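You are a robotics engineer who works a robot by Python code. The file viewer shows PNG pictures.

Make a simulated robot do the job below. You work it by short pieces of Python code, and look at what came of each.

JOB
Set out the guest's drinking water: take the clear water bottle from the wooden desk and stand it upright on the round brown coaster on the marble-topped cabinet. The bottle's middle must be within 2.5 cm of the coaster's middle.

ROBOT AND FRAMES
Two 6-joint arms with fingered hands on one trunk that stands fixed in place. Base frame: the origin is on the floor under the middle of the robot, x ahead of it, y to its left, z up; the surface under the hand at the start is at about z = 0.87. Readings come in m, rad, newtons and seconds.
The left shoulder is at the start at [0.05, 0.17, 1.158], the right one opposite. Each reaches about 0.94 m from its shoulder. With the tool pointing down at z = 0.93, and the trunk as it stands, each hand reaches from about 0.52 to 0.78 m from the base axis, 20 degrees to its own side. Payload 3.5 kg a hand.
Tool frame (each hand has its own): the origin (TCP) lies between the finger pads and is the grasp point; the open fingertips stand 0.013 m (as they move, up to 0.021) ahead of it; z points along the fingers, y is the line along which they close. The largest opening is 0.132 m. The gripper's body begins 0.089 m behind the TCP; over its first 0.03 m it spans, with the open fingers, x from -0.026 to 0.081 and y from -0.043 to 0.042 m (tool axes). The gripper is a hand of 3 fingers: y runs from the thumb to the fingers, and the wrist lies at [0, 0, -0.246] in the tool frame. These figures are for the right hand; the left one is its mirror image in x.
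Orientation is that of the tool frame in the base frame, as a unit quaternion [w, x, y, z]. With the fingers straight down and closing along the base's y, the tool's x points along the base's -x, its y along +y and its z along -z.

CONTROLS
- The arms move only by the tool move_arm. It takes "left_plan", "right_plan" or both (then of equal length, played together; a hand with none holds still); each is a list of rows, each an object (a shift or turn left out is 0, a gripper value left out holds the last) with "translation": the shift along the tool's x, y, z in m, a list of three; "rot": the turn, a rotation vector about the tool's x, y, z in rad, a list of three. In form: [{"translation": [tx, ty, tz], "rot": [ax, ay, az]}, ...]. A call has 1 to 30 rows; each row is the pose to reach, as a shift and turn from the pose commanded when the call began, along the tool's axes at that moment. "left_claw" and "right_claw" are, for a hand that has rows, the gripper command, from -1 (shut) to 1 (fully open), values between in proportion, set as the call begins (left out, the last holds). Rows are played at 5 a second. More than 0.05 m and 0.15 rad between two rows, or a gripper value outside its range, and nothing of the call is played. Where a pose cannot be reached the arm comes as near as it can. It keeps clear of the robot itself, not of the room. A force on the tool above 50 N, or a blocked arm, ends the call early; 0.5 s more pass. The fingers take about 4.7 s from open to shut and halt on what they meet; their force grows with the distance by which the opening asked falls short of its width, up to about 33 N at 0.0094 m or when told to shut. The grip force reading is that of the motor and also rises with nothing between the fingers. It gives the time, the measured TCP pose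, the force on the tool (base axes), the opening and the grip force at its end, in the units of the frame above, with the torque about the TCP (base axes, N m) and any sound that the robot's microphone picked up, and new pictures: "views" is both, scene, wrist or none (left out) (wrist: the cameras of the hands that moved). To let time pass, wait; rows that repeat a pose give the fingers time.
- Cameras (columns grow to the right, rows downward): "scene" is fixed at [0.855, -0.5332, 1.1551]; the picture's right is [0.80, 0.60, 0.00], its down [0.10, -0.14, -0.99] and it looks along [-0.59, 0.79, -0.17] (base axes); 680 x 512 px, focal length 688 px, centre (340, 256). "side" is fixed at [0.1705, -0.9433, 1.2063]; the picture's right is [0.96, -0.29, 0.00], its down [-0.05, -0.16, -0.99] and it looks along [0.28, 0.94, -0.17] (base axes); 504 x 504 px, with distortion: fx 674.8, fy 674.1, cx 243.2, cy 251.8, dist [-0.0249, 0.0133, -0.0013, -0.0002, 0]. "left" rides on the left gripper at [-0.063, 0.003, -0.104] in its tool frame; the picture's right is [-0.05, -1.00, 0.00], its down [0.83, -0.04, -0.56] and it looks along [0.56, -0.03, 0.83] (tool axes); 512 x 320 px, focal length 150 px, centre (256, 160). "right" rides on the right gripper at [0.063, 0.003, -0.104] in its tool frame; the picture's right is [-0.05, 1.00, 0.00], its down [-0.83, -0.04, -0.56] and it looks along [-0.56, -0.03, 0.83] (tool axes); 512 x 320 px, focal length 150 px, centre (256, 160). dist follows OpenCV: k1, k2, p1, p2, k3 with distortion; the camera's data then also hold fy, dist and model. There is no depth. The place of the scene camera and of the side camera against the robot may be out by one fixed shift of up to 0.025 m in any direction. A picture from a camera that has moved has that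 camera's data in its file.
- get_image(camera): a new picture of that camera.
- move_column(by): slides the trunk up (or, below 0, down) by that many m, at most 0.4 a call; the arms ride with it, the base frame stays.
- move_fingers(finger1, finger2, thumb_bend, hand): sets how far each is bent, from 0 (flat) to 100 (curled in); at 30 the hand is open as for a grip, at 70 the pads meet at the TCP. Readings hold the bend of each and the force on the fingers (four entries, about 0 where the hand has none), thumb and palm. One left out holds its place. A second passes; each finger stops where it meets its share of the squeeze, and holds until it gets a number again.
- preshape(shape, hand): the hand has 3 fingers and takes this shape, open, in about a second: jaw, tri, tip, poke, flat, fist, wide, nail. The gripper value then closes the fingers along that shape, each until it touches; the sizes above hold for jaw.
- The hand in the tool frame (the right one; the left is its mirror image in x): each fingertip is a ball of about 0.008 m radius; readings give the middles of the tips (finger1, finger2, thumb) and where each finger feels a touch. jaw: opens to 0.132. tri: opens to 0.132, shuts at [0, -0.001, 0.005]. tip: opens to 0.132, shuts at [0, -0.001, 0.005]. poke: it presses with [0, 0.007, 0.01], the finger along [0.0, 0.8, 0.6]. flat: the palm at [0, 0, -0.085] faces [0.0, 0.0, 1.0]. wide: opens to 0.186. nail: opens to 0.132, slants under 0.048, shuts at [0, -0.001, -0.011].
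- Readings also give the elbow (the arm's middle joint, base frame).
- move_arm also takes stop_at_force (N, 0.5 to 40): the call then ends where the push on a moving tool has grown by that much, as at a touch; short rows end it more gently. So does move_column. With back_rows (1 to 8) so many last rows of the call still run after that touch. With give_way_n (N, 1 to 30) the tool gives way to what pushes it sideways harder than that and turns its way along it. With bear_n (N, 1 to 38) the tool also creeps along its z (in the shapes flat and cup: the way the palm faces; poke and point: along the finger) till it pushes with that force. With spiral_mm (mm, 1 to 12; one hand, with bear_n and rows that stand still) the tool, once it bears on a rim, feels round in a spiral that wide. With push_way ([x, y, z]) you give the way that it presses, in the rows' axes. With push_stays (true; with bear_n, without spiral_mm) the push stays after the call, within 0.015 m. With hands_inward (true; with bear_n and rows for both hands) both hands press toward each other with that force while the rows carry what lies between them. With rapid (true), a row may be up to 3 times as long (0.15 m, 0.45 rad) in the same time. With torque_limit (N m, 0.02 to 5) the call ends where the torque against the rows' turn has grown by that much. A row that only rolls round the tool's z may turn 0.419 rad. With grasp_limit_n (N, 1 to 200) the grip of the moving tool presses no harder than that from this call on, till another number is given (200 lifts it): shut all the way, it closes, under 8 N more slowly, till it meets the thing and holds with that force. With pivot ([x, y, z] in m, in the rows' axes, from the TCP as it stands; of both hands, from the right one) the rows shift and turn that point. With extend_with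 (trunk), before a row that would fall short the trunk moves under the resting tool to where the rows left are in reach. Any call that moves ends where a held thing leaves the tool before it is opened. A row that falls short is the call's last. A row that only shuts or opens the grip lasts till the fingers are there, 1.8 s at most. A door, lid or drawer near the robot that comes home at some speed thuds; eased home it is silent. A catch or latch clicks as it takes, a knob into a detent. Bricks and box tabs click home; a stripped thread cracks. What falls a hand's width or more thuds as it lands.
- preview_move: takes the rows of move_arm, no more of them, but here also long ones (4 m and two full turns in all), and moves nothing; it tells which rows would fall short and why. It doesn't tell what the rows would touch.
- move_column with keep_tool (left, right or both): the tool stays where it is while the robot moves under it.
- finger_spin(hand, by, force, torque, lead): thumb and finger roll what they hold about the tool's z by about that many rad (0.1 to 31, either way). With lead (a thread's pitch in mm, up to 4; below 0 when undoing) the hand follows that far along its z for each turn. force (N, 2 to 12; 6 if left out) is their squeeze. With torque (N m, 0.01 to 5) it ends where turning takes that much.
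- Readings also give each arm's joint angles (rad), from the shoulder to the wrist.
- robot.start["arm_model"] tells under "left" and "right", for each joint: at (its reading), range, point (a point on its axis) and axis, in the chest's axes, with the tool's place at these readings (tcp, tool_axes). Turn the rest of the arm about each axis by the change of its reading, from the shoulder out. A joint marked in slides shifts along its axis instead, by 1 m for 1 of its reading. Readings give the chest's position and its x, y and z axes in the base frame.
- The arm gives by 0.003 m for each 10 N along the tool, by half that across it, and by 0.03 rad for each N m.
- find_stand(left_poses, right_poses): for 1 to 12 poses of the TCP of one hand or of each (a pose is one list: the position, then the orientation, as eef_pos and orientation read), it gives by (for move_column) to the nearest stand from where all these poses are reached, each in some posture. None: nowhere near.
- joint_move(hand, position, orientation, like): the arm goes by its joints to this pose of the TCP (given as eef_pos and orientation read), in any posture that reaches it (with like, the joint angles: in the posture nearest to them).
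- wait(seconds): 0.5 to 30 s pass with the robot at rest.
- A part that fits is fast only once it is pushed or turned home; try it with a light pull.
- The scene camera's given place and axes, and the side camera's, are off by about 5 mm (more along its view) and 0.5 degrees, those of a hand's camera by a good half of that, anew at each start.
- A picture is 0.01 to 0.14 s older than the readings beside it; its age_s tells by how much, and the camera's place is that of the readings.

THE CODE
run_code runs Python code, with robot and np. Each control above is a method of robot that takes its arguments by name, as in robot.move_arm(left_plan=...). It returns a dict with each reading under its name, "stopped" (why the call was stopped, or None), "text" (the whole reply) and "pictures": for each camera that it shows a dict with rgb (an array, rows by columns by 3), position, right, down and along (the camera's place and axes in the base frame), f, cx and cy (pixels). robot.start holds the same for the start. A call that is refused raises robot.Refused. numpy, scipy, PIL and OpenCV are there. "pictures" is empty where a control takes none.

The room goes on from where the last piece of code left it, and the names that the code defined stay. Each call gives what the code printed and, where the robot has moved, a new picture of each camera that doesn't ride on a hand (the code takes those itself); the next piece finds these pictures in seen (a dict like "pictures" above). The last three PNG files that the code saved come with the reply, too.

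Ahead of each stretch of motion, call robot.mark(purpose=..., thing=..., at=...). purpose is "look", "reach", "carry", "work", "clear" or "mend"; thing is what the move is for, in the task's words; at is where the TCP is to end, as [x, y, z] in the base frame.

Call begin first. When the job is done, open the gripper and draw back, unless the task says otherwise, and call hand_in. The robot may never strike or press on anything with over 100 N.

Request:
begin()

```text
The code runs in /workdir/runs/start0.
clock: 0.0
left_eef_pos: [0.4043, 0.4051, 1.0746]
left_orientation: [0.0, 0.0, 1.0, 0.0]
left_contact_force: [-0.6, 0.7, -0.6]
left_wrist_torque: [-0.01, 0.0, -0.01]
left_finger_gap: 0.132
left_finger_force: 0.1
left_shape: jaw
left_bend: [30.0, 30.0, 30.0]
left_finger forces: [0.0, 0.0, 0.1, 0.0, 0.0, 0.0]
left_fingertips: [[-0.0119, 0.0738, 0.005], [0.0123, 0.0744, 0.0049], [0.0, -0.0752, 0.0046]]
left_joint angles: [0.586, 1.939, 0.0, 0.033, 0.0, -1.939, 0.984]
left_elbow: [0.3232, 0.3533, 1.2852]
right_eef_pos: [0.6696, -0.0434, 1.1196]
right_orientation: [-0.001, 0.0, 1.0, -0.001]
right_contact_force: [-0.1, -0.9, -0.2]
right_wrist_torque: [0.0, -0.01, -0.01]
right_finger_gap: 0.1318
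right_finger_force: 0.1
right_shape: jaw
right_bend: [30.0, 30.0, 30.0]
right_finger forces: [0.0, 0.0, 0.0, 0.0, 0.0, 0.0]
right_fingertips: [[0.0124, 0.0736, 0.0047], [-0.0122, 0.0741, 0.0048], [0.0005, -0.0755, 0.0038]]
right_joint angles: [-0.201, 1.89, 0.0, 0.244, 0.0, -1.89, -1.37]
right_elbow: [0.5755, -0.0612, 1.3368]
trunk travel left (down, up): [-0.643, 0.067]
chest position: [0.0007, 0.0001, 1.1573]
chest axes: [[1.0, 0.0, -0.0009], [0.0, 1.0, -0.0005], [0.0009, 0.0005, 1.0]]
at 0 s; pictures: scene, side
```

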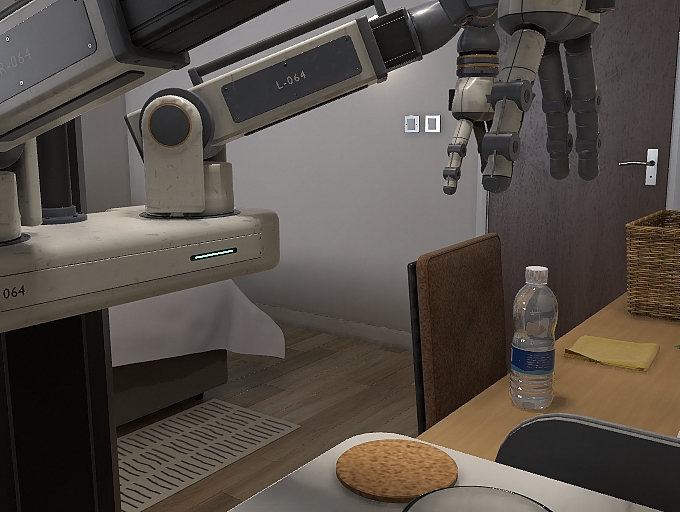

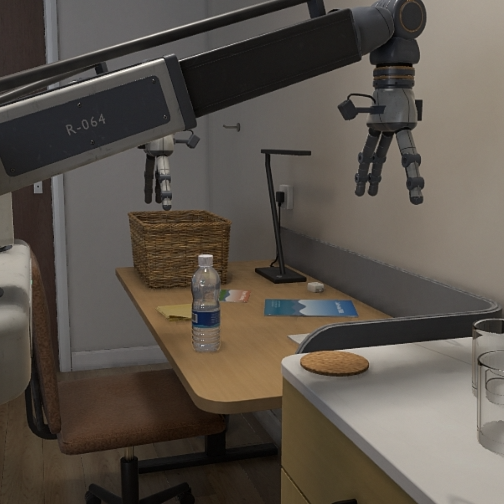

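```python
from PIL import Image
import json
print(robot.start.keys())
print(json.dumps(robot.start['arm_model'],default=str))
P={}
for c in ['scene','side','left','right']:
    r=robot.get_image(camera=c)
    p=r['pictures'][c]; P[c]=p
    print(c,{k:v for k,v in p.items() if k!='rgb'})
    im=Image.fromarray(p['rgb']); im.resize((im.width*2,im.height*2),Image.LANCZOS).save(f'{c}0.png')
```

```text
dict_keys(['stopped', 'text', 'clock', 'left_eef_pos', 'left_orientation', 'left_contact_force', 'left_wrist_torque', 'left_finger_gap', 'left_finger_force', 'left_shape', 'left_bend', 'left_finger forces', 'left_fingertips', 'left_joint angles', 'left_elbow', 'right_eef_pos', 'right_orientation', 'right_contact_force', 'right_wrist_torque', 'right_finger_gap', 'right_finger_force', 'right_shape', 'right_bend', 'right_finger forces', 'right_fingertips', 'right_joint angles', 'right_elbow', 'trunk travel left (down, up)', 'chest position', 'chest axes', 'pictures', 'arm_model'])
{"left": {"at": [0.58695, 1.93836, 0.0, 0.03368, 0.0, -1.93819, 0.98384], "range": [[-1.8675, 1.8675], [0.66323, 2.40855], [0.0, 0.0], [0.0, 0.27925], [-2.86234, 2.86234], [-2.00713, 2.00713], [-3.00197, 3.00197]], "point": [[0.0491, 0.1695, -0.1291], [0.049, 0.1695, 0.0009], [0.282, 0.3245, 0.109], [0.3236, 0.3522, 0.1283], [0.3236, 0.3522, 0.1283], [0.4013, 0.4038, 0.1643], [0.4013, 0.4039, 0.0993]], "axis": [[-0.0009, -0.0005, 1.0], [0.5538, -0.8326, 0.0001], [0.0, 0.0, 0.0], [0.7767, 0.5167, 0.3603], [-0.7767, -0.5167, -0.3603], [0.5538, -0.8326, 0.0001], [-0.001, -0.0006, 1.0]], "slides": [false, false, false, true, false, false, false], "tcp": [0.4015, 0.404, -0.082], "tool_axes": [[-1.0, 0.0, -0.001], [0.0, 1.0, 0.0006], [0.001, 0.0006, -1.0]]}, "right": {"at": [-0.20124, 1.89089, 0.0, 0.24452,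 0.0, -1.89089, -1.36956], "range": [[-1.8675, 1.8675], [0.66323, 2.40855], [0.0, 0.0], [0.0, 0.27925], [-2.86234, 2.86234], [-2.00713, 2.00713], [-3.00197, 3.00197]], "point": [[0.0491, -0.1705, -0.1293], [0.049, -0.1705, 0.0007], [0.3279, -0.1136, 0.0954], [0.5739, -0.0635, 0.1788], [0.5739, -0.0635, 0.1788], [0.6669, -0.0445, 0.2104], [0.667, -0.0445, 0.1454]], "axis": [[0.0009, 0.0005, -1.0], [0.1999, -0.9798, -0.0003], [0.0, 0.0, 0.0], [0.9298, 0.1896, 0.3155], [0.9298, 0.1896, 0.3155], [0.1999, -0.9798, -0.0002], [0.0008, 0.0004, -1.0]], "slides": [false, false, false, true, false, false, false], "tcp": [0.6671, -0.0444, -0.0359], "tool_axes": [[-1.0, 0.0, -0.0008], [0.0, 1.0, 0.0004], [0.0008, 0.0004, -1.0]]}}
scene {'position': array([ 0.855 , -0.5332,  1.1551]), 'right': array([0.8015, 0.598 , 0.    ]), 'down': array([ 0.1009, -0.1352, -0.9857]), 'along': array([-0.5894,  0.79  , -0.1687]), 'f': 687.9, 'cx': 340.0, 'cy': 256.0, 'age_s': 0.101}
side {'position': array([ 0.1705, -0.9433,  1.2063]), 'right': array([ 0.9575, -0.2883,  0.    ]), 'down': array([-0.0478, -0.1586, -0.9862]), 'along': array([ 0.2843,  0.9443, -0.1657]), 'f': 674.8, 'cx': 243.2, 'cy': 251.8, 'fy': 674.1, 'dist': array([-0.0249,  0.0133, -0.0013, -0.0002,  0.    ]), 'model': 'radial', 'age_s': 0.072}
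left {'position': array([0.467 , 0.4071, 1.1778]), 'right': array([ 5.120e-02, -9.987e-01,  8.000e-04]), 'down': array([-0.8307, -0.0422,  0.5552]), 'along': array([-0.5544, -0.0291, -0.8317]), 'f': 150.0, 'cx': 256.0, 'cy': 160.0, 'age_s': 0.024}
right {'position': array([ 0.6074, -0.0412,  1.2244]), 'right': array([5.320e-02, 9.985e-01, 3.000e-04]), 'down': array([ 0.8315, -0.0444,  0.5536]), 'along': array([ 0.5528, -0.0292, -0.8327]), 'f': 150.0, 'cx': 256.0, 'cy': 160.0, 'age_s': 0.029}
at 0 s; pictures: side0.png, left0.png, right0.png
```

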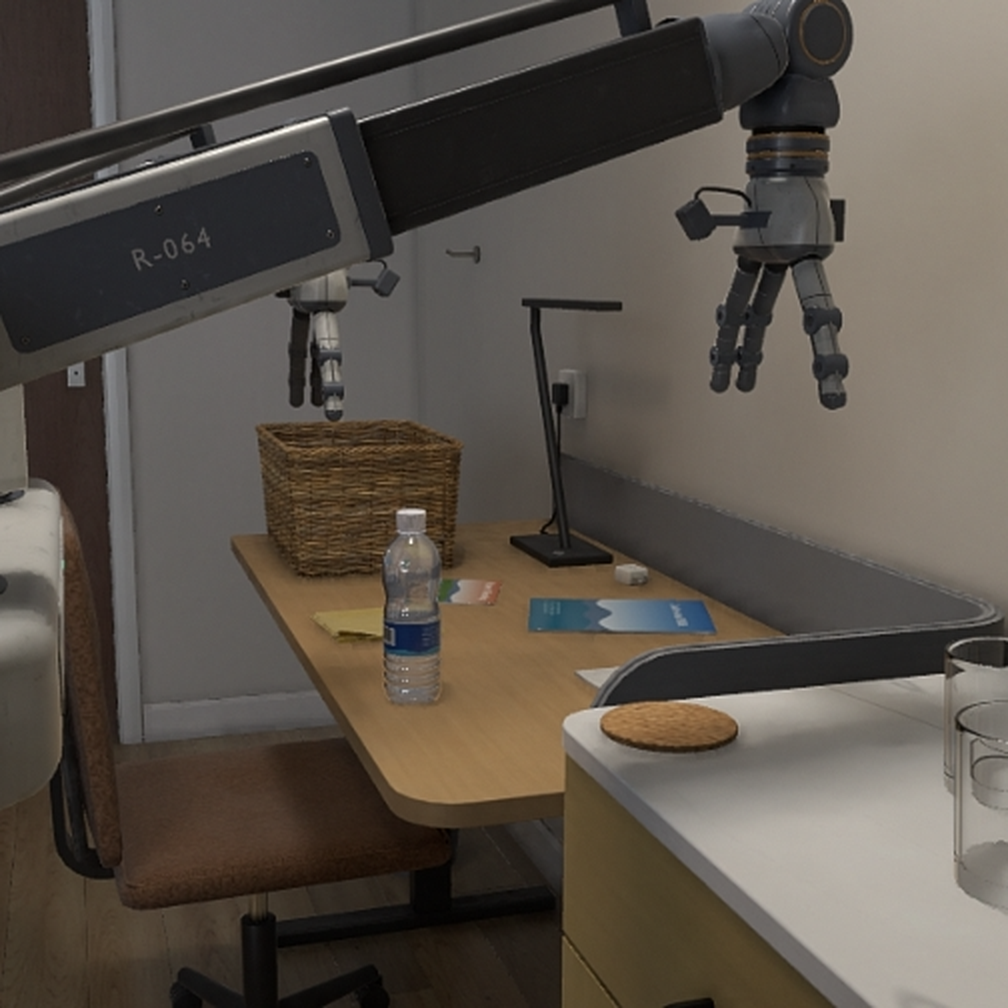

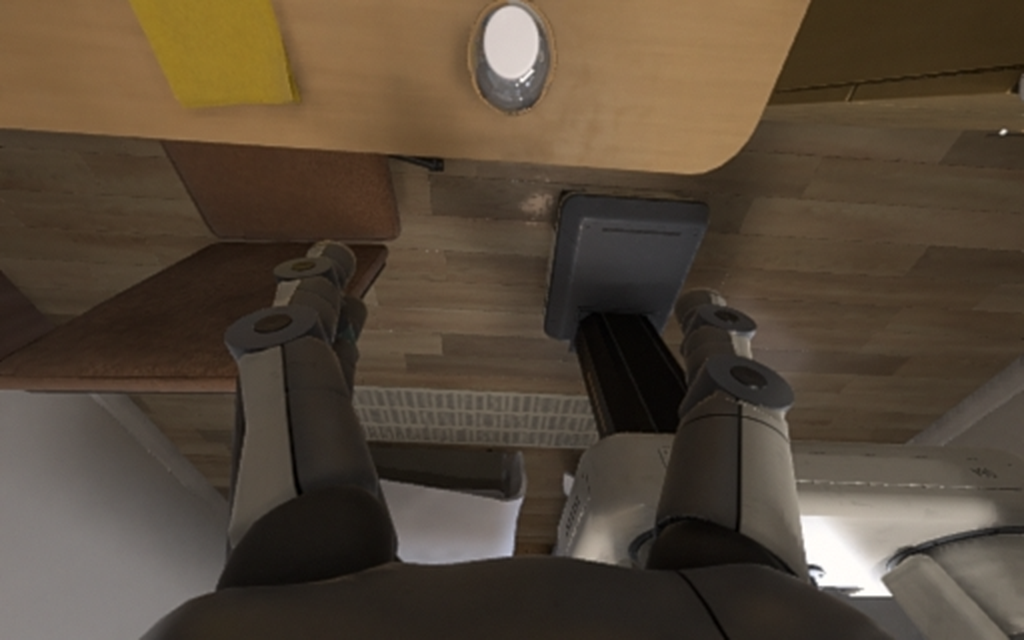

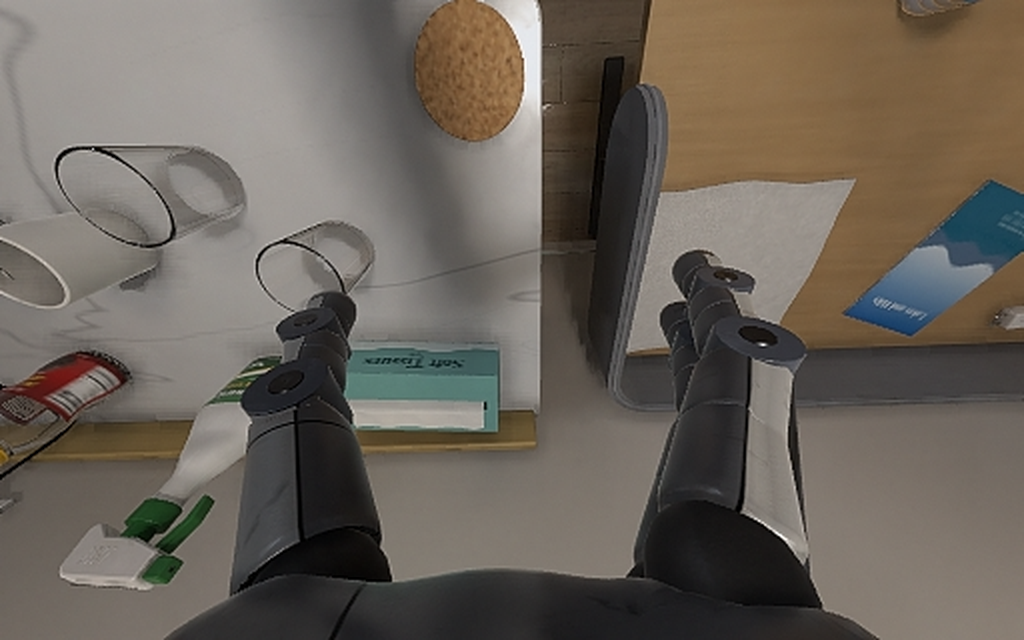

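```python
from PIL import ImageDraw
def crop(p,box,s,name,step=10):
    im=Image.fromarray(p['rgb']).crop(box); im=im.resize((im.width*s,im.height*s),Image.BICUBIC)
    d=ImageDraw.Draw(im)
    for x in range((box[0]//step+1)*step,box[2],step):
        X=(x-box[0]+.5)*s; d.line([X,0,X,8],fill='yellow'); d.text((X+2,8),str(x),fill='yellow')
    for y in range((box[1]//step+1)*step,box[3],step):
        Y=(y-box[1]+.5)*s; d.line([0,Y,8,Y],fill='yellow'); d.text((10,Y-4),str(y),fill='yellow')
    if name: im.save(name)
    return im
crop(P['scene'],(480,250,590,420),6,'a.png')
crop(P['side'],(170,245,245,360),8,'b.png')
crop(P['scene'],(320,400,680,512),4,'c.png')
```

```text
at 0 s; pictures: a.png, b.png, c.png
```

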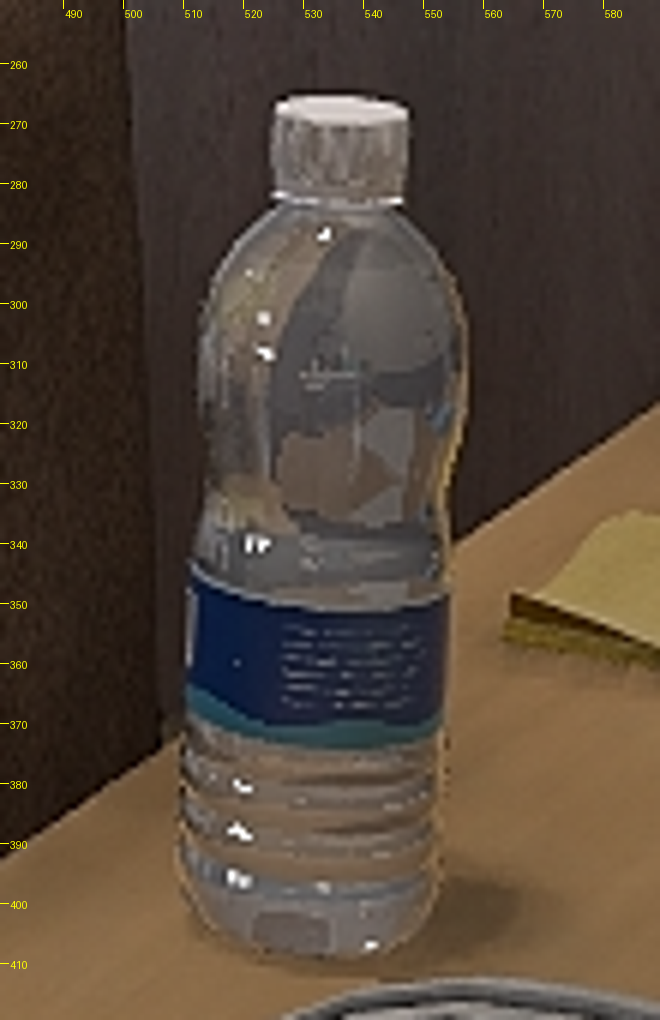

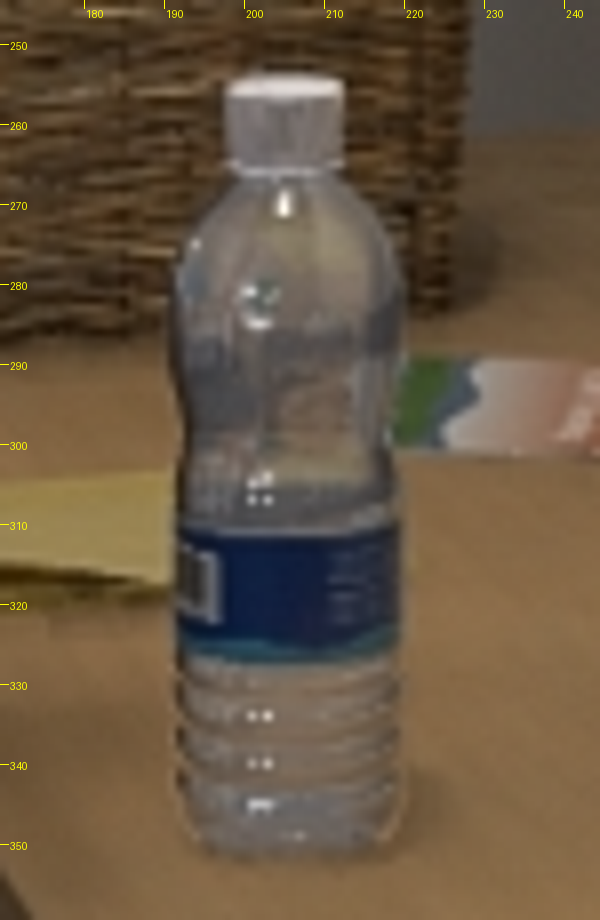

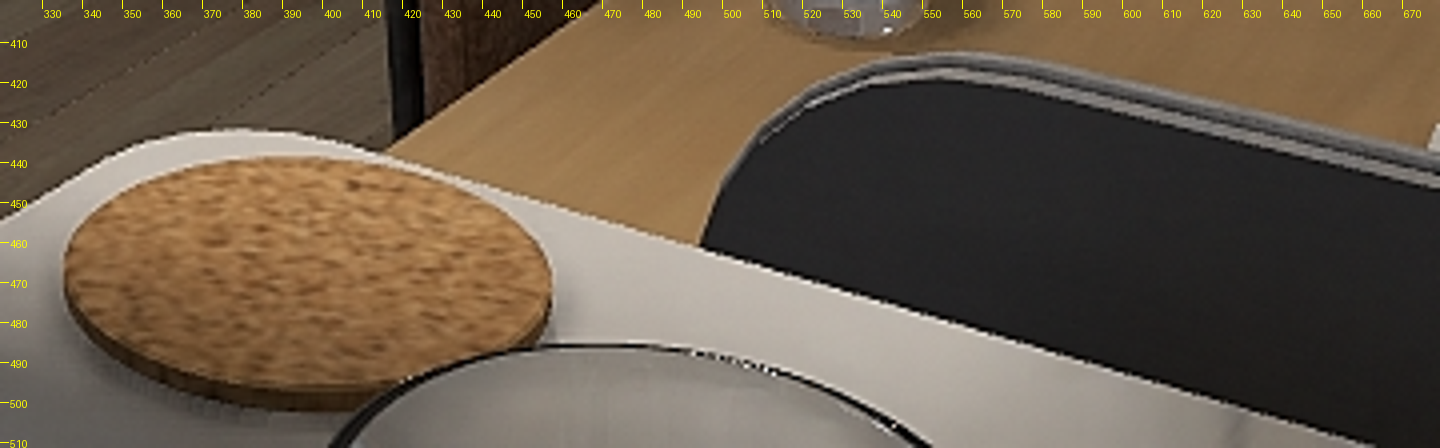

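```python
import cv2
from scipy.spatial.transform import Rotation as Rot
def proj(p,X):
    X=np.asarray(X,float); d=X-p['position']; z=d@p['along']; x=d@p['right']/z; y=d@p['down']/z
    if 'dist' in p:
        k1,k2,p1,p2,k3=p['dist']; r2=x*x+y*y; k=1+k1*r2+k2*r2**2+k3*r2**3
        x,y=x*k+2*p1*x*y+p2*(r2+2*x*x), y*k+p1*(r2+2*y*y)+2*p2*x*y
    return np.stack([p['cx']+p['f']*x,p['cy']+p.get('fy',p['f'])*y],-1)
def ray(p,uv):
    K=np.array([[p['f'],0,p['cx']],[0,p.get('fy',p['f']),p['cy']],[0,0,1]])
    xy=cv2.undistortPoints(np.array([[uv]],float),K,np.array(p.get('dist',np.zeros(5)),float))[0,0]
    d=p['along']+xy[0]*p['right']+xy[1]*p['down']; return p['position'],d/np.linalg.norm(d)
def tri(*obs):
    A=np.zeros((3,3));b=np.zeros(3)
    for p,uv in obs:
        o,d=ray(p,uv); M=np.eye(3)-np.outer(d,d); A+=M; b+=M@o
    X=np.linalg.solve(A,b); return X.round(4),[(proj(p,X)-uv).round(1) for p,uv in obs]
def onz(p,uv,z):
    o,d=ray(p,uv); return (o+d*(z-o[2])/d[2]).round(4)
def Rq(q): return Rot.from_quat([q[1],q[2],q[3],q[0]])
S=robot.start
for h in ['left','right']:
    for t in S[h+'_fingertips']:
        X=np.array(S[h+'_eef_pos'])+Rq(S[h+'_orientation']).apply(t)
        print(h,X.round(4),proj(P['scene'],X).round(1),proj(P['side'],X).round(1),proj(P[h],X).round(1))
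print('cap',tri((P['scene'],(536.5,267.8)),(P['side'],(205,255.2))))
print('cap',tri((P['scene'],(536.5,267.8)),(P['side'],(205,255.2)),(P['left'],(255.3,20.5))))
print('coaster',tri((P['scene'],(396.5,466)),(P['side'],(334.5,361.3))))
print('coaster',tri((P['scene'],(396.5,466)),(P['side'],(334.5,361.3)),(P['right'],(234.5,36))))
def stack(ims,name):
    W=sum(i.width for i in ims);H=max(i.height for i in ims); o=Image.new('RGB',(W,H));x=0
    for i in ims:o.paste(i,(x,0));x+=i.width
    o.save(name)
crop(P['scene'],(430,140,610,210),7,'a.png')
stack([crop(P['side'],(340,160,430,220),8,None),crop(P['side'],(130,160,190,220),8,None)],'b.png')
stack([crop(P['side'],(290,335,380,390),7,None),crop(P['right'],(195,0,280,80),7,None),crop(P['left'],(225,0,285,70),7,None)],'c.png')
```

```text
left [0.4162 0.4789 1.0696] [502.6 193.9] [161.1 203.7] [159.9 133. ]
left [0.392  0.4795 1.0697] [488.4 193.1] [149.7 203.9] [167.6 159.1]
left [0.4043 0.3299 1.07  ] [450.8 200. ] [168.4 210.7] [343.4 154.7]
right [0.6572 0.0302 1.1148] [555.8 187.8] [359.7 196.9] [351.  131.1]
right [0.6818 0.0307 1.1146] [586.2 189.2] [373.5 196.6] [343.1 157.6]
right [ 0.6691 -0.1189  1.116 ] [493.2 199.9] [415.9 204.6] [168.  153.7]
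cap (array([0.4973, 0.4222, 0.9668]), [array([-0.2,  2.2]), array([-0.1, -1.5])])
cap (array([0.4989, 0.4111, 0.9688]), [array([-1.9,  2.1]), array([ 1.9, -1.6]), array([-1.8,  2.3])])
coaster (array([ 0.5717, -0.0745,  0.8846]), [array([-0. ,  0.6]), array([-0.1, -0.3])])
coaster (array([ 0.5711, -0.0761,  0.8852]), [array([-1.6,  0.4]), array([-0. , -0.3]), array([0.5, 0.7])])
at 0 s; pictures: a.png, b.png, c.png
```

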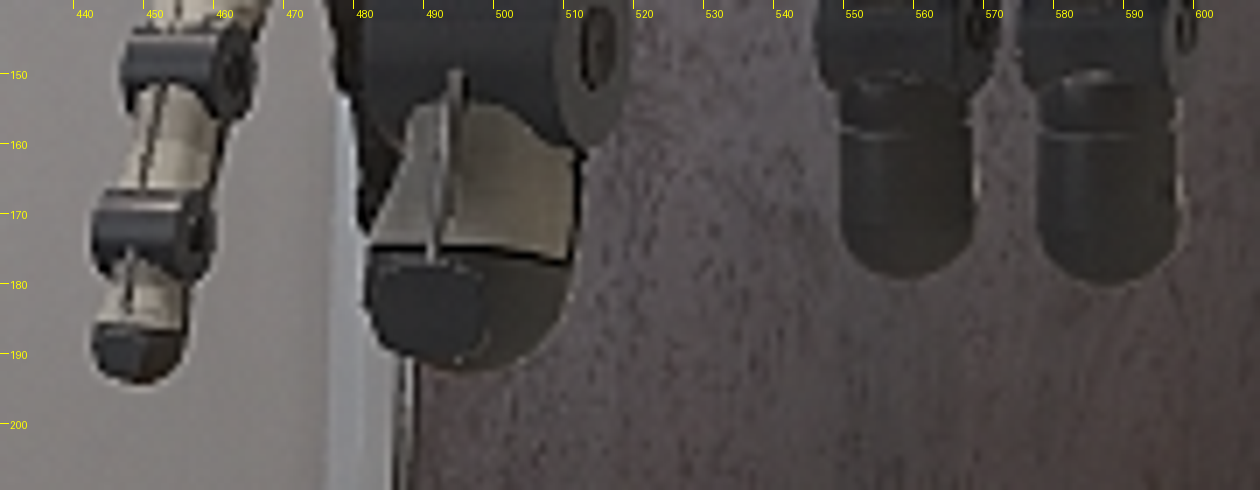

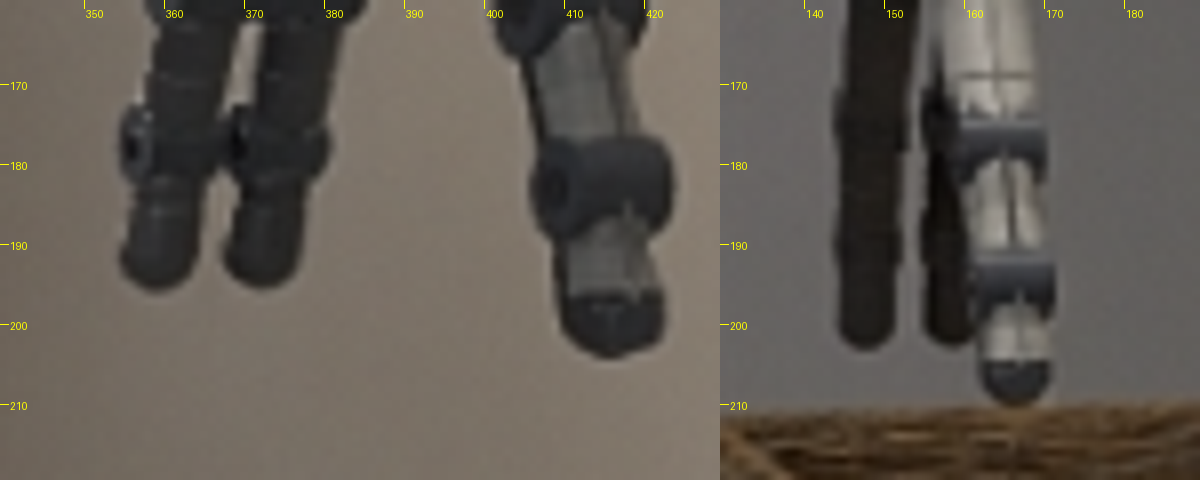

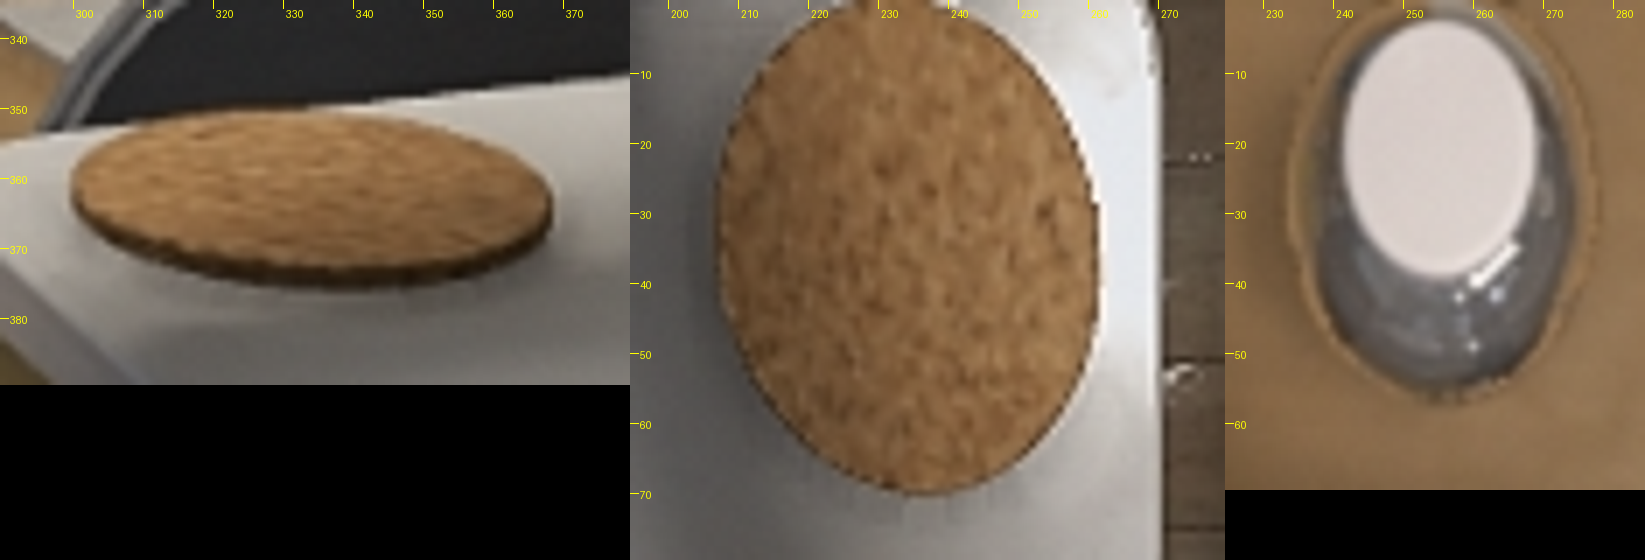

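```python
from scipy.optimize import least_squares
def tips(S,h): return [np.array(S[h+'_eef_pos'])+Rq(S[h+'_orientation']).apply(t) for t in S[h+'_fingertips']]
TL,TR=tips(S,'left'),tips(S,'right')
known=[('scene',TR[0],(559,169.8)),('scene',TR[1],(587.8,170.3)),('scene',TR[2],(496.5,178)),('scene',TL[2],(449.3,187.8)),
('side',TR[0],(359.2,191)),('side',TR[1],(372.2,191)),('side',TR[2],(416,198)),('side',TL[0],(158.3,199.4)),('side',TL[1],(147.7,199.7)),('side',TL[2],(166.3,205.7))]
def adj(p,dp,dr):
    q=dict(p); R=Rot.from_rotvec(dr); q['position']=p['position']+dp
    for k in ['right','down','along']: q[k]=R.apply(p[k])
    return q
names=['scene','side','left','right']
def cams(x):
    return {n:adj(P[n],x[3+6*i:6+6*i]+(x[:3] if i<2 else 0),x[6+6*i:9+6*i]) for i,n in enumerate(names)}
th=np.linspace(0,2*np.pi,360)
def circ(c,r): return np.asarray(c)+r*np.stack([np.cos(th),np.sin(th),0*th],1)
def bb(p,c,r):
    u=proj(p,circ(c,r)); return np.array([u[:,0].min(),u[:,0].max(),u[:,1].min(),u[:,1].max()])
def res(x):
    C=cams(x); r=list(x[:3]/0.015)
    for i in range(4):
        s=1 if i<2 else .6
        r+=list(x[3+6*i:6+6*i]/(0.004*s))+list(x[6+6*i:9+6*i]/(0.006*s))
    for n,X,uv in known: r+=list((proj(C[n],X)-uv)/0.8)
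    cap,rc,co,ro=x[27:30],x[30],x[31:34],x[34]
    r+=list((bb(C['scene'],cap,rc)-[525.2,547.6,265.3,270.3])/.6)
    r+=list((bb(C['side'],cap,rc)-[197.6,212.5,253.8,256.7])/.6)
    r+=list((bb(C['left'],cap,rc)-[241.3,269.2,2.3,39.2])/.6)
    r+=list((bb(C['scene'],co,ro)-[335.3,457.7,438.3,496.7])/.6)
    r+=list((bb(C['side'],co,ro)-[299.6,368.5,350,372.6])/.6)
    r+=list(((bb(C['right'],co,ro)-[206.8,261.7,-1.5,70.3])/[.6,.6,1.5,.6]))
    return np.array(r)
x0=np.r_[np.zeros(27),.498,.41,.955,.015,.571,-.075,.875,.05]
sol=least_squares(res,x0); x=sol.x; C=cams(x)
sd=np.sqrt(np.diag(np.linalg.inv(sol.jac.T@sol.jac)))
np.set_printoptions(suppress=True,precision=4,linewidth=160)
print(sol.cost,x[:3],x[3:27].reshape(4,6),x[27:],sd[27:],sol.fun[27:].round(1),sep='\n')
cap=x[27:30]; co=x[31:34]
for z in np.arange(.73,.97,.01): print(round(z,3),bb(C['scene'],[*cap[:2],z],.03).round(1),bb(C['side'],[*cap[:2],z],.03).round(1))
```

```text
9.223002575056451
[-0.0056  0.0047 -0.0116]
[[-0.0008  0.0014 -0.0004 -0.0065  0.0012 -0.0051]
 [ 0.0004 -0.0011 -0.0005  0.0008 -0.0039 -0.0072]
 [-0.0007  0.0026  0.0003  0.0013  0.0003  0.0002]
 [-0.0002  0.001   0.0005  0.0007  0.0002 -0.0001]]
[ 0.5012  0.4125  0.9557  0.0153  0.5718 -0.0769  0.8762  0.0499]
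[0.0009 0.0019 0.001  0.0003 0.001  0.0016 0.0012 0.0003]
[-0.9 -0.4  1.9  0.2 -0.7  0.2  0.7  0.5 -0.7  0.1  0.3 -0.2 -0.6 -0.2  0.3 -0.3 -0.7 -0.5 -0.2 -0.1 -0.2 -0.4  0.7 -0.8  0.7  0.3  0.4 -0.3 -0.  -0.3 -0.3
  0.4 -0.1  0.   0.3 -0.5  0.1  0.3  0.7 -0.1 -0.4  0.6  0.3 -0.1]
0.73 [508.5 550.5 409.4 425.8] [192.  220.  354.3 363.2]
0.74 [508.8 550.9 403.2 419.2] [191.9 220.  349.9 358.7]
0.75 [509.1 551.2 396.9 412.6] [191.9 219.9 345.5 354.1]
0.76 [509.3 551.5 390.7 406. ] [191.9 219.9 341.1 349.6]
0.77 [509.6 551.9 384.4 399.4] [191.8 219.9 336.7 345. ]
0.78 [509.8 552.2 378.1 392.7] [191.8 219.9 332.3 340.4]
0.79 [510.1 552.5 371.8 386.1] [191.7 219.9 327.9 335.8]
0.8 [510.3 552.9 365.4 379.4] [191.7 219.9 323.4 331.2]
0.81 [510.6 553.2 359.1 372.6] [191.6 219.9 319.  326.5]
0.82 [510.9 553.5 352.7 365.9] [191.6 219.9 314.5 321.9]
0.83 [511.1 553.9 346.3 359.1] [191.5 219.9 310.1 317.2]
0.84 [511.4 554.2 339.8 352.3] [191.5 219.8 305.6 312.6]
0.85 [511.6 554.6 333.4 345.5] [191.5 219.8 301.1 307.9]
0.86 [511.9 554.9 326.9 338.6] [191.4 219.8 296.6 303.2]
0.87 [512.2 555.2 320.4 331.8] [191.4 219.8 292.1 298.5]
0.88 [512.4 555.6 313.9 324.9] [191.3 219.8 287.5 293.8]
0.89 [512.7 555.9 307.4 318. ] [191.3 219.8 283.  289.1]
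0.9 [513.  556.3 300.8 311. ] [191.2 219.8 278.4 284.3]
0.91 [513.2 556.6 294.2 304. ] [191.2 219.8 273.9 279.6]
0.92 [513.5 557.  287.6 297. ] [191.1 219.8 269.3 274.8]
0.93 [513.8 557.3 281.  290. ] [191.1 219.7 264.7 270.1]
0.94 [514.  557.7 274.3 283. ] [191.1 219.7 260.1 265.3]
0.95 [514.3 558.  267.7 275.9] [191.  219.7 255.5 260.5]
0.96 [514.6 558.4 261.  268.8] [191.  219.7 250.9 255.7]
at 0 s; pictures: none, as the robot has not moved
```

```python
print('divider top',tri((C['scene'],(560,414)),(C['side'],(335,324))), tri((C['side'],(335,324)),(C['right'],(329,68))))
print('divider corner',tri((C['side'],(497,305)),(C['right'],(309,201))))
print('glass1 base',onz(C['right'],(170,128),.871),'rim',tri((C['right'],(149.5,137.5)),(C['side'],(500,326))))
print('glass2 base',onz(C['right'],(102,94),.871),'rim',tri((C['right'],(57.5,98)),(C['scene'],(480,525))))
print('cup base',onz(C['right'],(58,122),.871),'spray',onz(C['right'],(130,188),.871))
def pose(r,h): return np.array(r[h+'_eef_pos']),Rq(r[h+'_orientation'])
R0=Rq([0,0,1,0])
def rows(p0,pts,R=R0): return [{'translation':R.inv().apply(np.asarray(p)-p0).tolist(),'rot':[0,0,0]} for p in pts]
def bez(ctrl,n,ease=True):
    ctrl=np.array(ctrl,float); t=np.linspace(0,1,400); from math import comb
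    k=len(ctrl)-1; B=sum(comb(k,i)*((1-t)**(k-i)*t**i)[:,None]*ctrl[i] for i in range(k+1))
    s=np.r_[0,np.cumsum(np.linalg.norm(np.diff(B,axis=0),axis=1))]; u=np.arange(1,n+1)/n
    if ease: u=u*u*(3-2*u)
    return np.stack([np.interp(u*s[-1],s,B[:,j]) for j in range(3)],1)
pl,_=pose(S,'left'); pr,_=pose(S,'right')
G=np.array([cap[0],cap[1],0.900])
reach=bez([pl,[.48,.411,1.07],[*G[:2],1.03],G],14)
park=np.array([.54,-.37,1.12]); away=bez([pr,park],14)
print(reach)
print(robot.preview_move(left_plan=rows(pl,reach),right_plan=rows(pr,away))['text'])
pts=[G,[*G[:2],1.0],[.52,.3,1.07],[.54,.15,1.075],[co[0],co[1],1.06],[co[0],co[1],1.02],[co[0],co[1],1.13]]
print(robot.preview_move(left_plan=rows(pl,pts),right_plan=rows(pr,[park]*len(pts)))['text'])
```

```text
divider top (array([0.65  , 0.0897, 0.882 ]), [array([0. , 0.7]), array([-0.1, -0.3])]) (array([0.6384, 0.0945, 0.8834]), [array([-7.4, -1.3]), array([-4.6,  6.8])])
divider corner (array([1.0038, 0.1158, 0.8846]), [array([ 0.7, -0.5]), array([ 0.1, -0.5])])
glass1 base [ 0.7355 -0.2602  0.871 ] rim (array([ 0.7191, -0.2493,  0.9631]), [array([-0.1,  0.2]), array([-0.3,  0.2])])
glass2 base [ 0.6506 -0.3799  0.871 ] rim (array([ 0.6873, -0.2971,  0.9955]), [array([42.4, 31.8]), array([-122.9,  -48.6])])
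cup base [ 0.7059 -0.5252  0.871 ] spray [ 0.9286 -0.4646  0.871 ]
[[0.4076 0.4054 1.0744]
 [0.4169 0.4061 1.0734]
 [0.4309 0.4072 1.0709]
 [0.4482 0.4085 1.0652]
 [0.466  0.4099 1.0537]
 [0.4804 0.411  1.0356]
 [0.4899 0.4117 1.0132]
 [0.4954 0.4121 0.9896]
 [0.4985 0.4123 0.9665]
 [0.5001 0.4124 0.9453]
 [0.5008 0.4125 0.927 ]
 [0.5011 0.4125 0.9127]
 [0.5012 0.4125 0.9033]
 [0.5012 0.4125 0.9   ]]
every row is in reach
left fingertips at the last pose, as now bent (base frame): [[0.511, 0.486, 0.895], [0.487, 0.486, 0.895], [0.499, 0.337, 0.896]]
right fingertips at the last pose, as now bent (base frame): [[0.527, -0.297, 1.117], [0.551, -0.297, 1.117], [0.539, -0.446, 1.118]]
every row is in reach
left fingertips at the last pose, as now bent (base frame): [[0.582, -0.004, 1.125], [0.558, -0.004, 1.125], [0.57, -0.153, 1.126]]
right fingertips at the last pose, as now bent (base frame): [[0.527, -0.297, 1.117], [0.551, -0.297, 1.117], [0.539, -0.446, 1.118]]
at 0 s; pictures: scene, side
```

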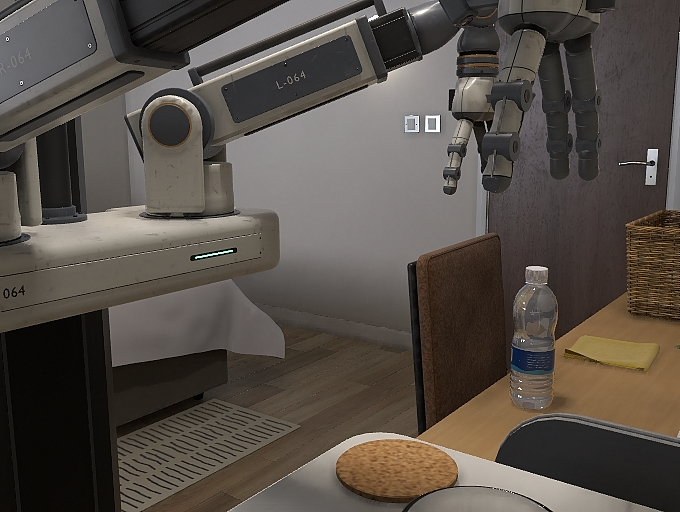

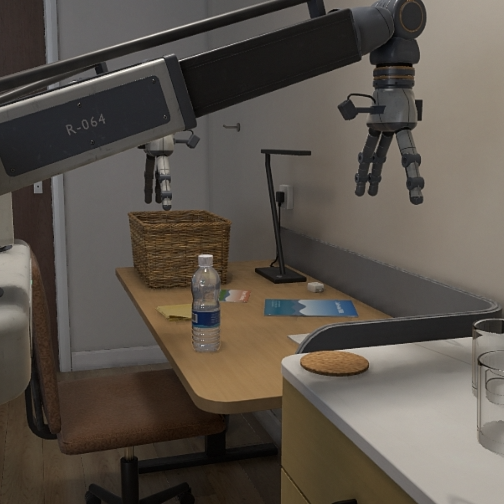

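```python
robot.mark(purpose='reach',thing='clear water bottle',at=G.tolist())
r=robot.move_arm(left_plan=rows(pl,reach),right_plan=rows(pr,away),left_claw=0.5,views='both')
print(r['text'])
def fix(p,n):
    i=names.index(n); return adj(p,x[3+6*i:6+6*i]+(x[:3] if i<2 else 0),x[6+6*i:9+6*i])
def big(p,name,s=2):
    im=Image.fromarray(p['rgb']); im.resize((im.width*s,im.height*s),Image.LANCZOS).save(name)
Q=r['pictures']; big(Q['left'],'a.png'); big(Q['right'],'c.png')
stack([crop(Q['scene'],(470,190,610,420),4,None),crop(Q['side'],(160,200,260,360),6,None)],'b.png')
```

```text
clock: 3.8
left_eef_pos: [0.5004, 0.4111, 0.8996]
left_orientation: [-0.001, 0.0, 1.0, 0.0]
left_contact_force: [-0.4, 0.5, 0.0]
left_wrist_torque: [0.02, 0.0, 0.02]
left_finger_gap: 0.0964
left_finger_force: 0.1
left_shape: jaw
left_bend: [40.0, 40.0, 41.0]
left_finger forces: [0.0, 0.0, 0.1, 0.0, 0.0, 0.0]
left_fingertips: [[-0.0123, 0.0563, 0.0048], [0.0116, 0.0566, 0.0048], [0.0004, -0.0582, 0.0039]]
left_joint angles: [0.492, 1.548, 0.0, 0.091, 0.0, -1.55, 1.079]
left_elbow: [0.4107, 0.3641, 1.1492]
right_eef_pos: [0.5385, -0.3699, 1.1201]
right_orientation: [-0.001, 0.0, 1.0, -0.001]
right_contact_force: [0.5, -0.3, -0.5]
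right_wrist_torque: [-0.02, 0.01, 0.01]
right_finger_gap: 0.1318
right_finger_force: 0.0
right_shape: jaw
right_bend: [30.0, 30.0, 30.0]
right_finger forces: [0.0, 0.0, 0.0, 0.1, 0.0, 0.0]
right_fingertips: [[0.0124, 0.0736, 0.0047], [-0.0122, 0.0741, 0.0048], [0.0005, -0.0755, 0.0038]]
right_joint angles: [0.389, 1.95, 0.0, 0.148, -0.002, -1.951, -1.96]
right_elbow: [0.4531, -0.3342, 1.3298]
left joints allow a turn about the tool's z of: [4.014, -1.92]
right joints allow a turn about the tool's z of: [4.887, -1.047]
trunk travel left (down, up): [-0.643, 0.067]
chest position: [0.0007, -0.0003, 1.1573]
chest axes: [[1.0, 0.0, -0.0008], [0.0, 1.0, -0.0001], [0.0008, 0.0001, 1.0]]
Traceback (most recent call last):
  File "code6", line 10, in <module>
    stack([crop(Q['scene'],(470,190,610,420),4,None),crop(Q['side'],(160,200,260,360),6,None)],'b.png')
                                                          ~^^^^^^^^
KeyError: 'side'
at 4 s; pictures: scene, side, a.png, c.png
```

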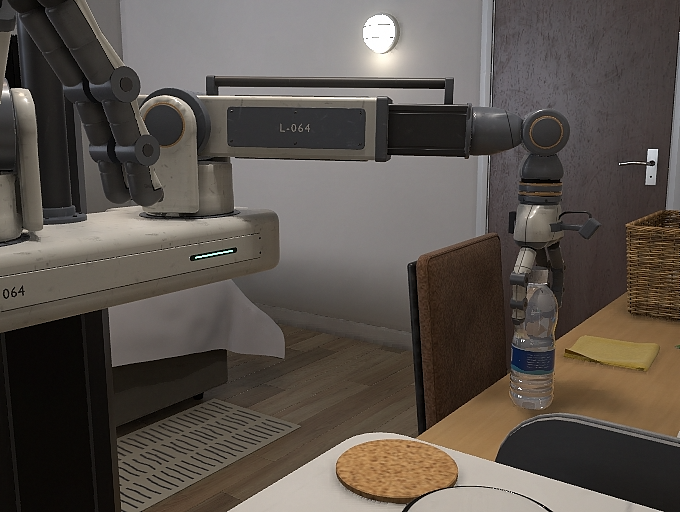

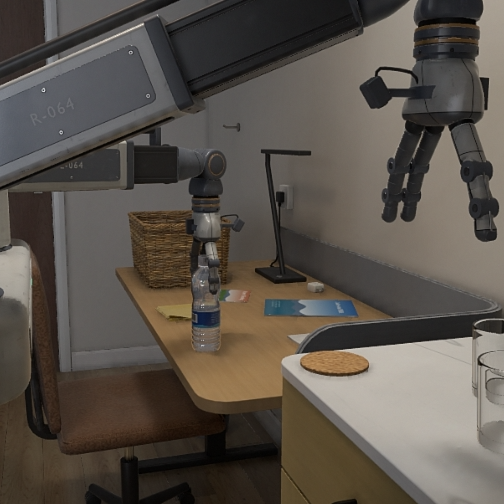

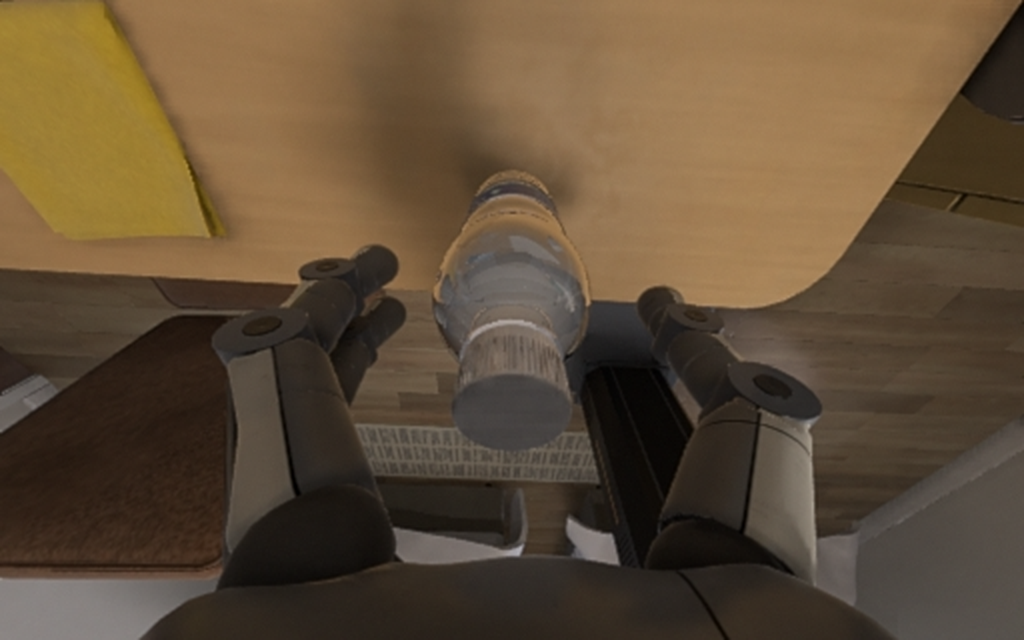

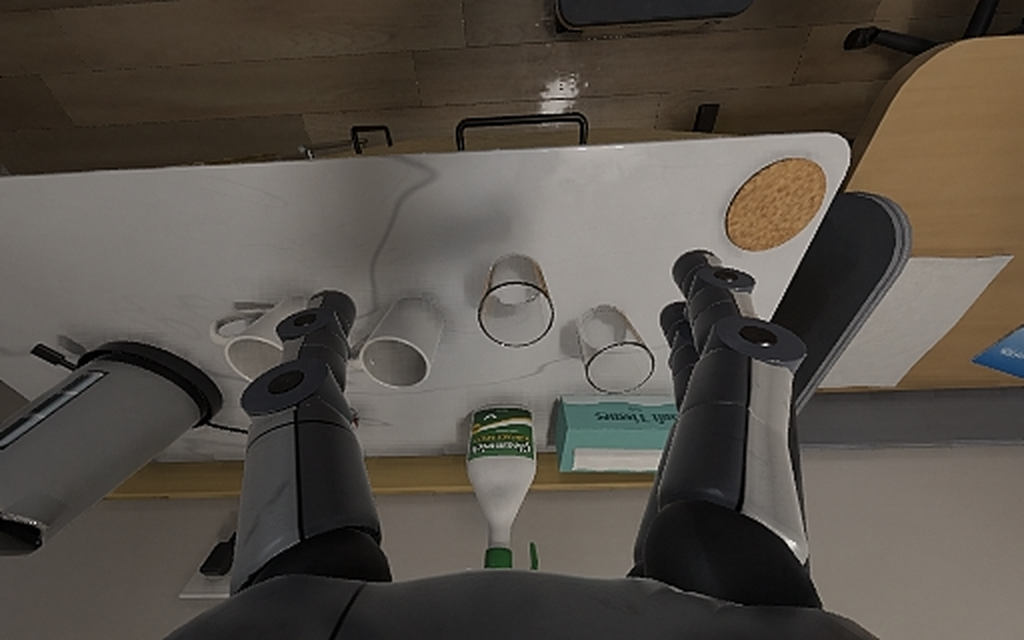

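```python
L=fix(Q['left'],'left'); Rr=fix(Q['right'],'right')
print(bb(L,cap,x[30]), 'seen',np.array([452,571,374,450])/2)
print(bb(Rr,co,x[34]), 'seen',np.array([726,827,158,251])/2)
print(bb(L,[*cap[:2],.9],.0305))
im=crop(seen['scene'],(490,230,590,360),7,None)
d=ImageDraw.Draw(im)
for z in [.86,.87,.88,.89,.9,.91,.92]:
    u=proj(C['scene'],[*cap[:2],z]); X=(u[0]-490+.5)*7;Y=(u[1]-230+.5)*7; d.line([X+160,Y,X+220,Y],fill='red'); d.text((X+225,Y-5),str(z),fill='yellow')
stack([im,crop(seen['side'],(170,210,250,320),8,None)],'b.png')
```

```text
[227.6536 290.4702 184.0963 225.597 ] seen [226.  285.5 187.  225. ]
[363.7216 413.5615  77.8715 124.7488] seen [363.  413.5  79.  125.5]
[219.4136 296.5673 111.6559 179.2645]
at 4 s; pictures: b.png
```

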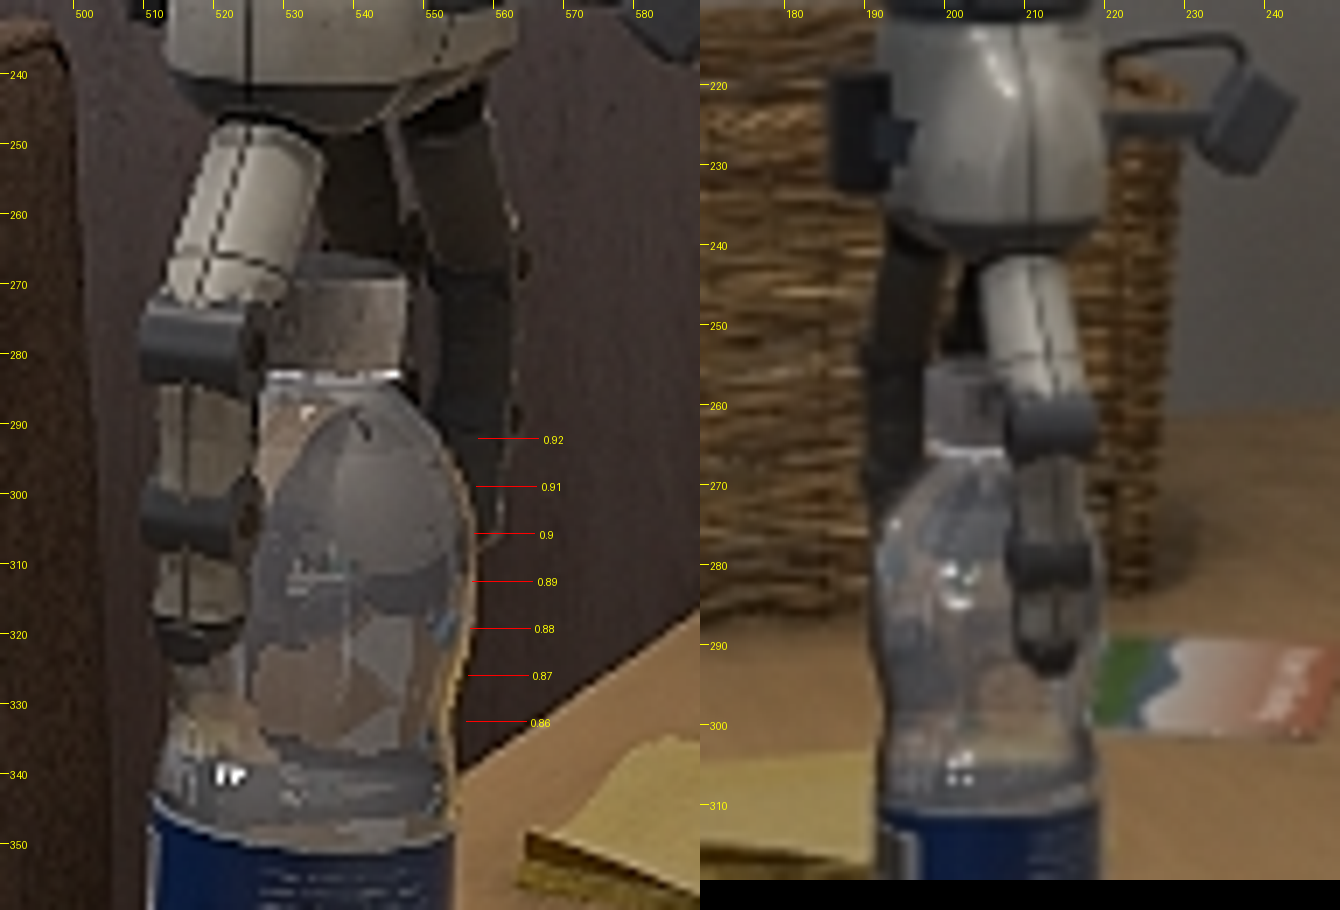

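```python
pl,_=pose(r,'left')
G2=np.array([.5005,.4135,.890])
robot.mark(purpose='reach',thing='clear water bottle',at=G2.tolist())
r=robot.move_arm(left_plan=rows(pl,[(pl+G2)/2]+[G2]*7),left_claw=-1,grasp_limit_n=18,views='wrist')
print(r['text']); rg=r
big(r['pictures']['left'],'a.png')
def fixed(): return {c:robot.get_image(camera=c)['pictures'][c] for c in ['scene','side']}
F=fixed()
stack([crop(F['scene'],(470,190,610,420),4,None),crop(F['side'],(160,200,260,360),6,None)],'b.png')
```

```text
clock: 6.5
left_eef_pos: [0.4995, 0.4145, 0.8904]
left_orientation: [-0.001, 0.0, 1.0, 0.0]
left_contact_force: [0.5, -0.2, 0.4]
left_mean force: [-0.04, 0.37, 0.07]
left_wrist_torque: [0.01, -0.03, 0.0]
left_finger_gap: 0.051
left_finger_force: 17.8
left_shape: jaw
left_bend: [56.0, 56.0, 54.0]
left_finger forces: [7.6, 7.6, 0.0, 0.0, 16.1, 0.0]
left_fingertips: [[-0.0121, 0.0327, 0.005], [0.0116, 0.0316, 0.005], [0.0006, -0.036, 0.0035]]
left_touch: [[-0.009, 0.0266, 0.0039], [0.0085, 0.0271, 0.004], [0.0005, -0.0306, 0.0033]]
left_joint angles: [0.497, 1.531, 0.0, 0.091, 0.0, -1.532, 1.072]
left_elbow: [0.4103, 0.3664, 1.1421]
right_eef_pos: [0.5389, -0.3696, 1.123]
right_orientation: [-0.001, 0.0, 1.0, -0.001]
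right_contact_force: [0.7, -0.1, -0.1]
right_mean force: [-0.02, 0.04, -0.11]
right_wrist_torque: [-0.01, -0.01, -0.01]
right_finger_gap: 0.1318
right_finger_force: 0.1
right_shape: jaw
right_bend: [30.0, 30.0, 30.0]
right_finger forces: [0.0, 0.0, 0.1, 0.1, 0.1, 0.0]
right_fingertips: [[0.0124, 0.0736, 0.0047], [-0.0122, 0.0741, 0.0048], [0.0005, -0.0755, 0.0038]]
right_joint angles: [0.389, 1.951, 0.0, 0.148, -0.002, -1.951, -1.96]
right_elbow: [0.4521, -0.334, 1.331]
left joints allow a turn about the tool's z of: [4.014, -1.92]
trunk travel left (down, up): [-0.643, 0.067]
chest position: [0.0008, -0.0002, 1.1573]
chest axes: [[1.0, 0.0, -0.001], [0.0, 1.0, -0.0002], [0.001, 0.0002, 1.0]]
at 7 s; pictures: scene, side, a.png, b.png
```

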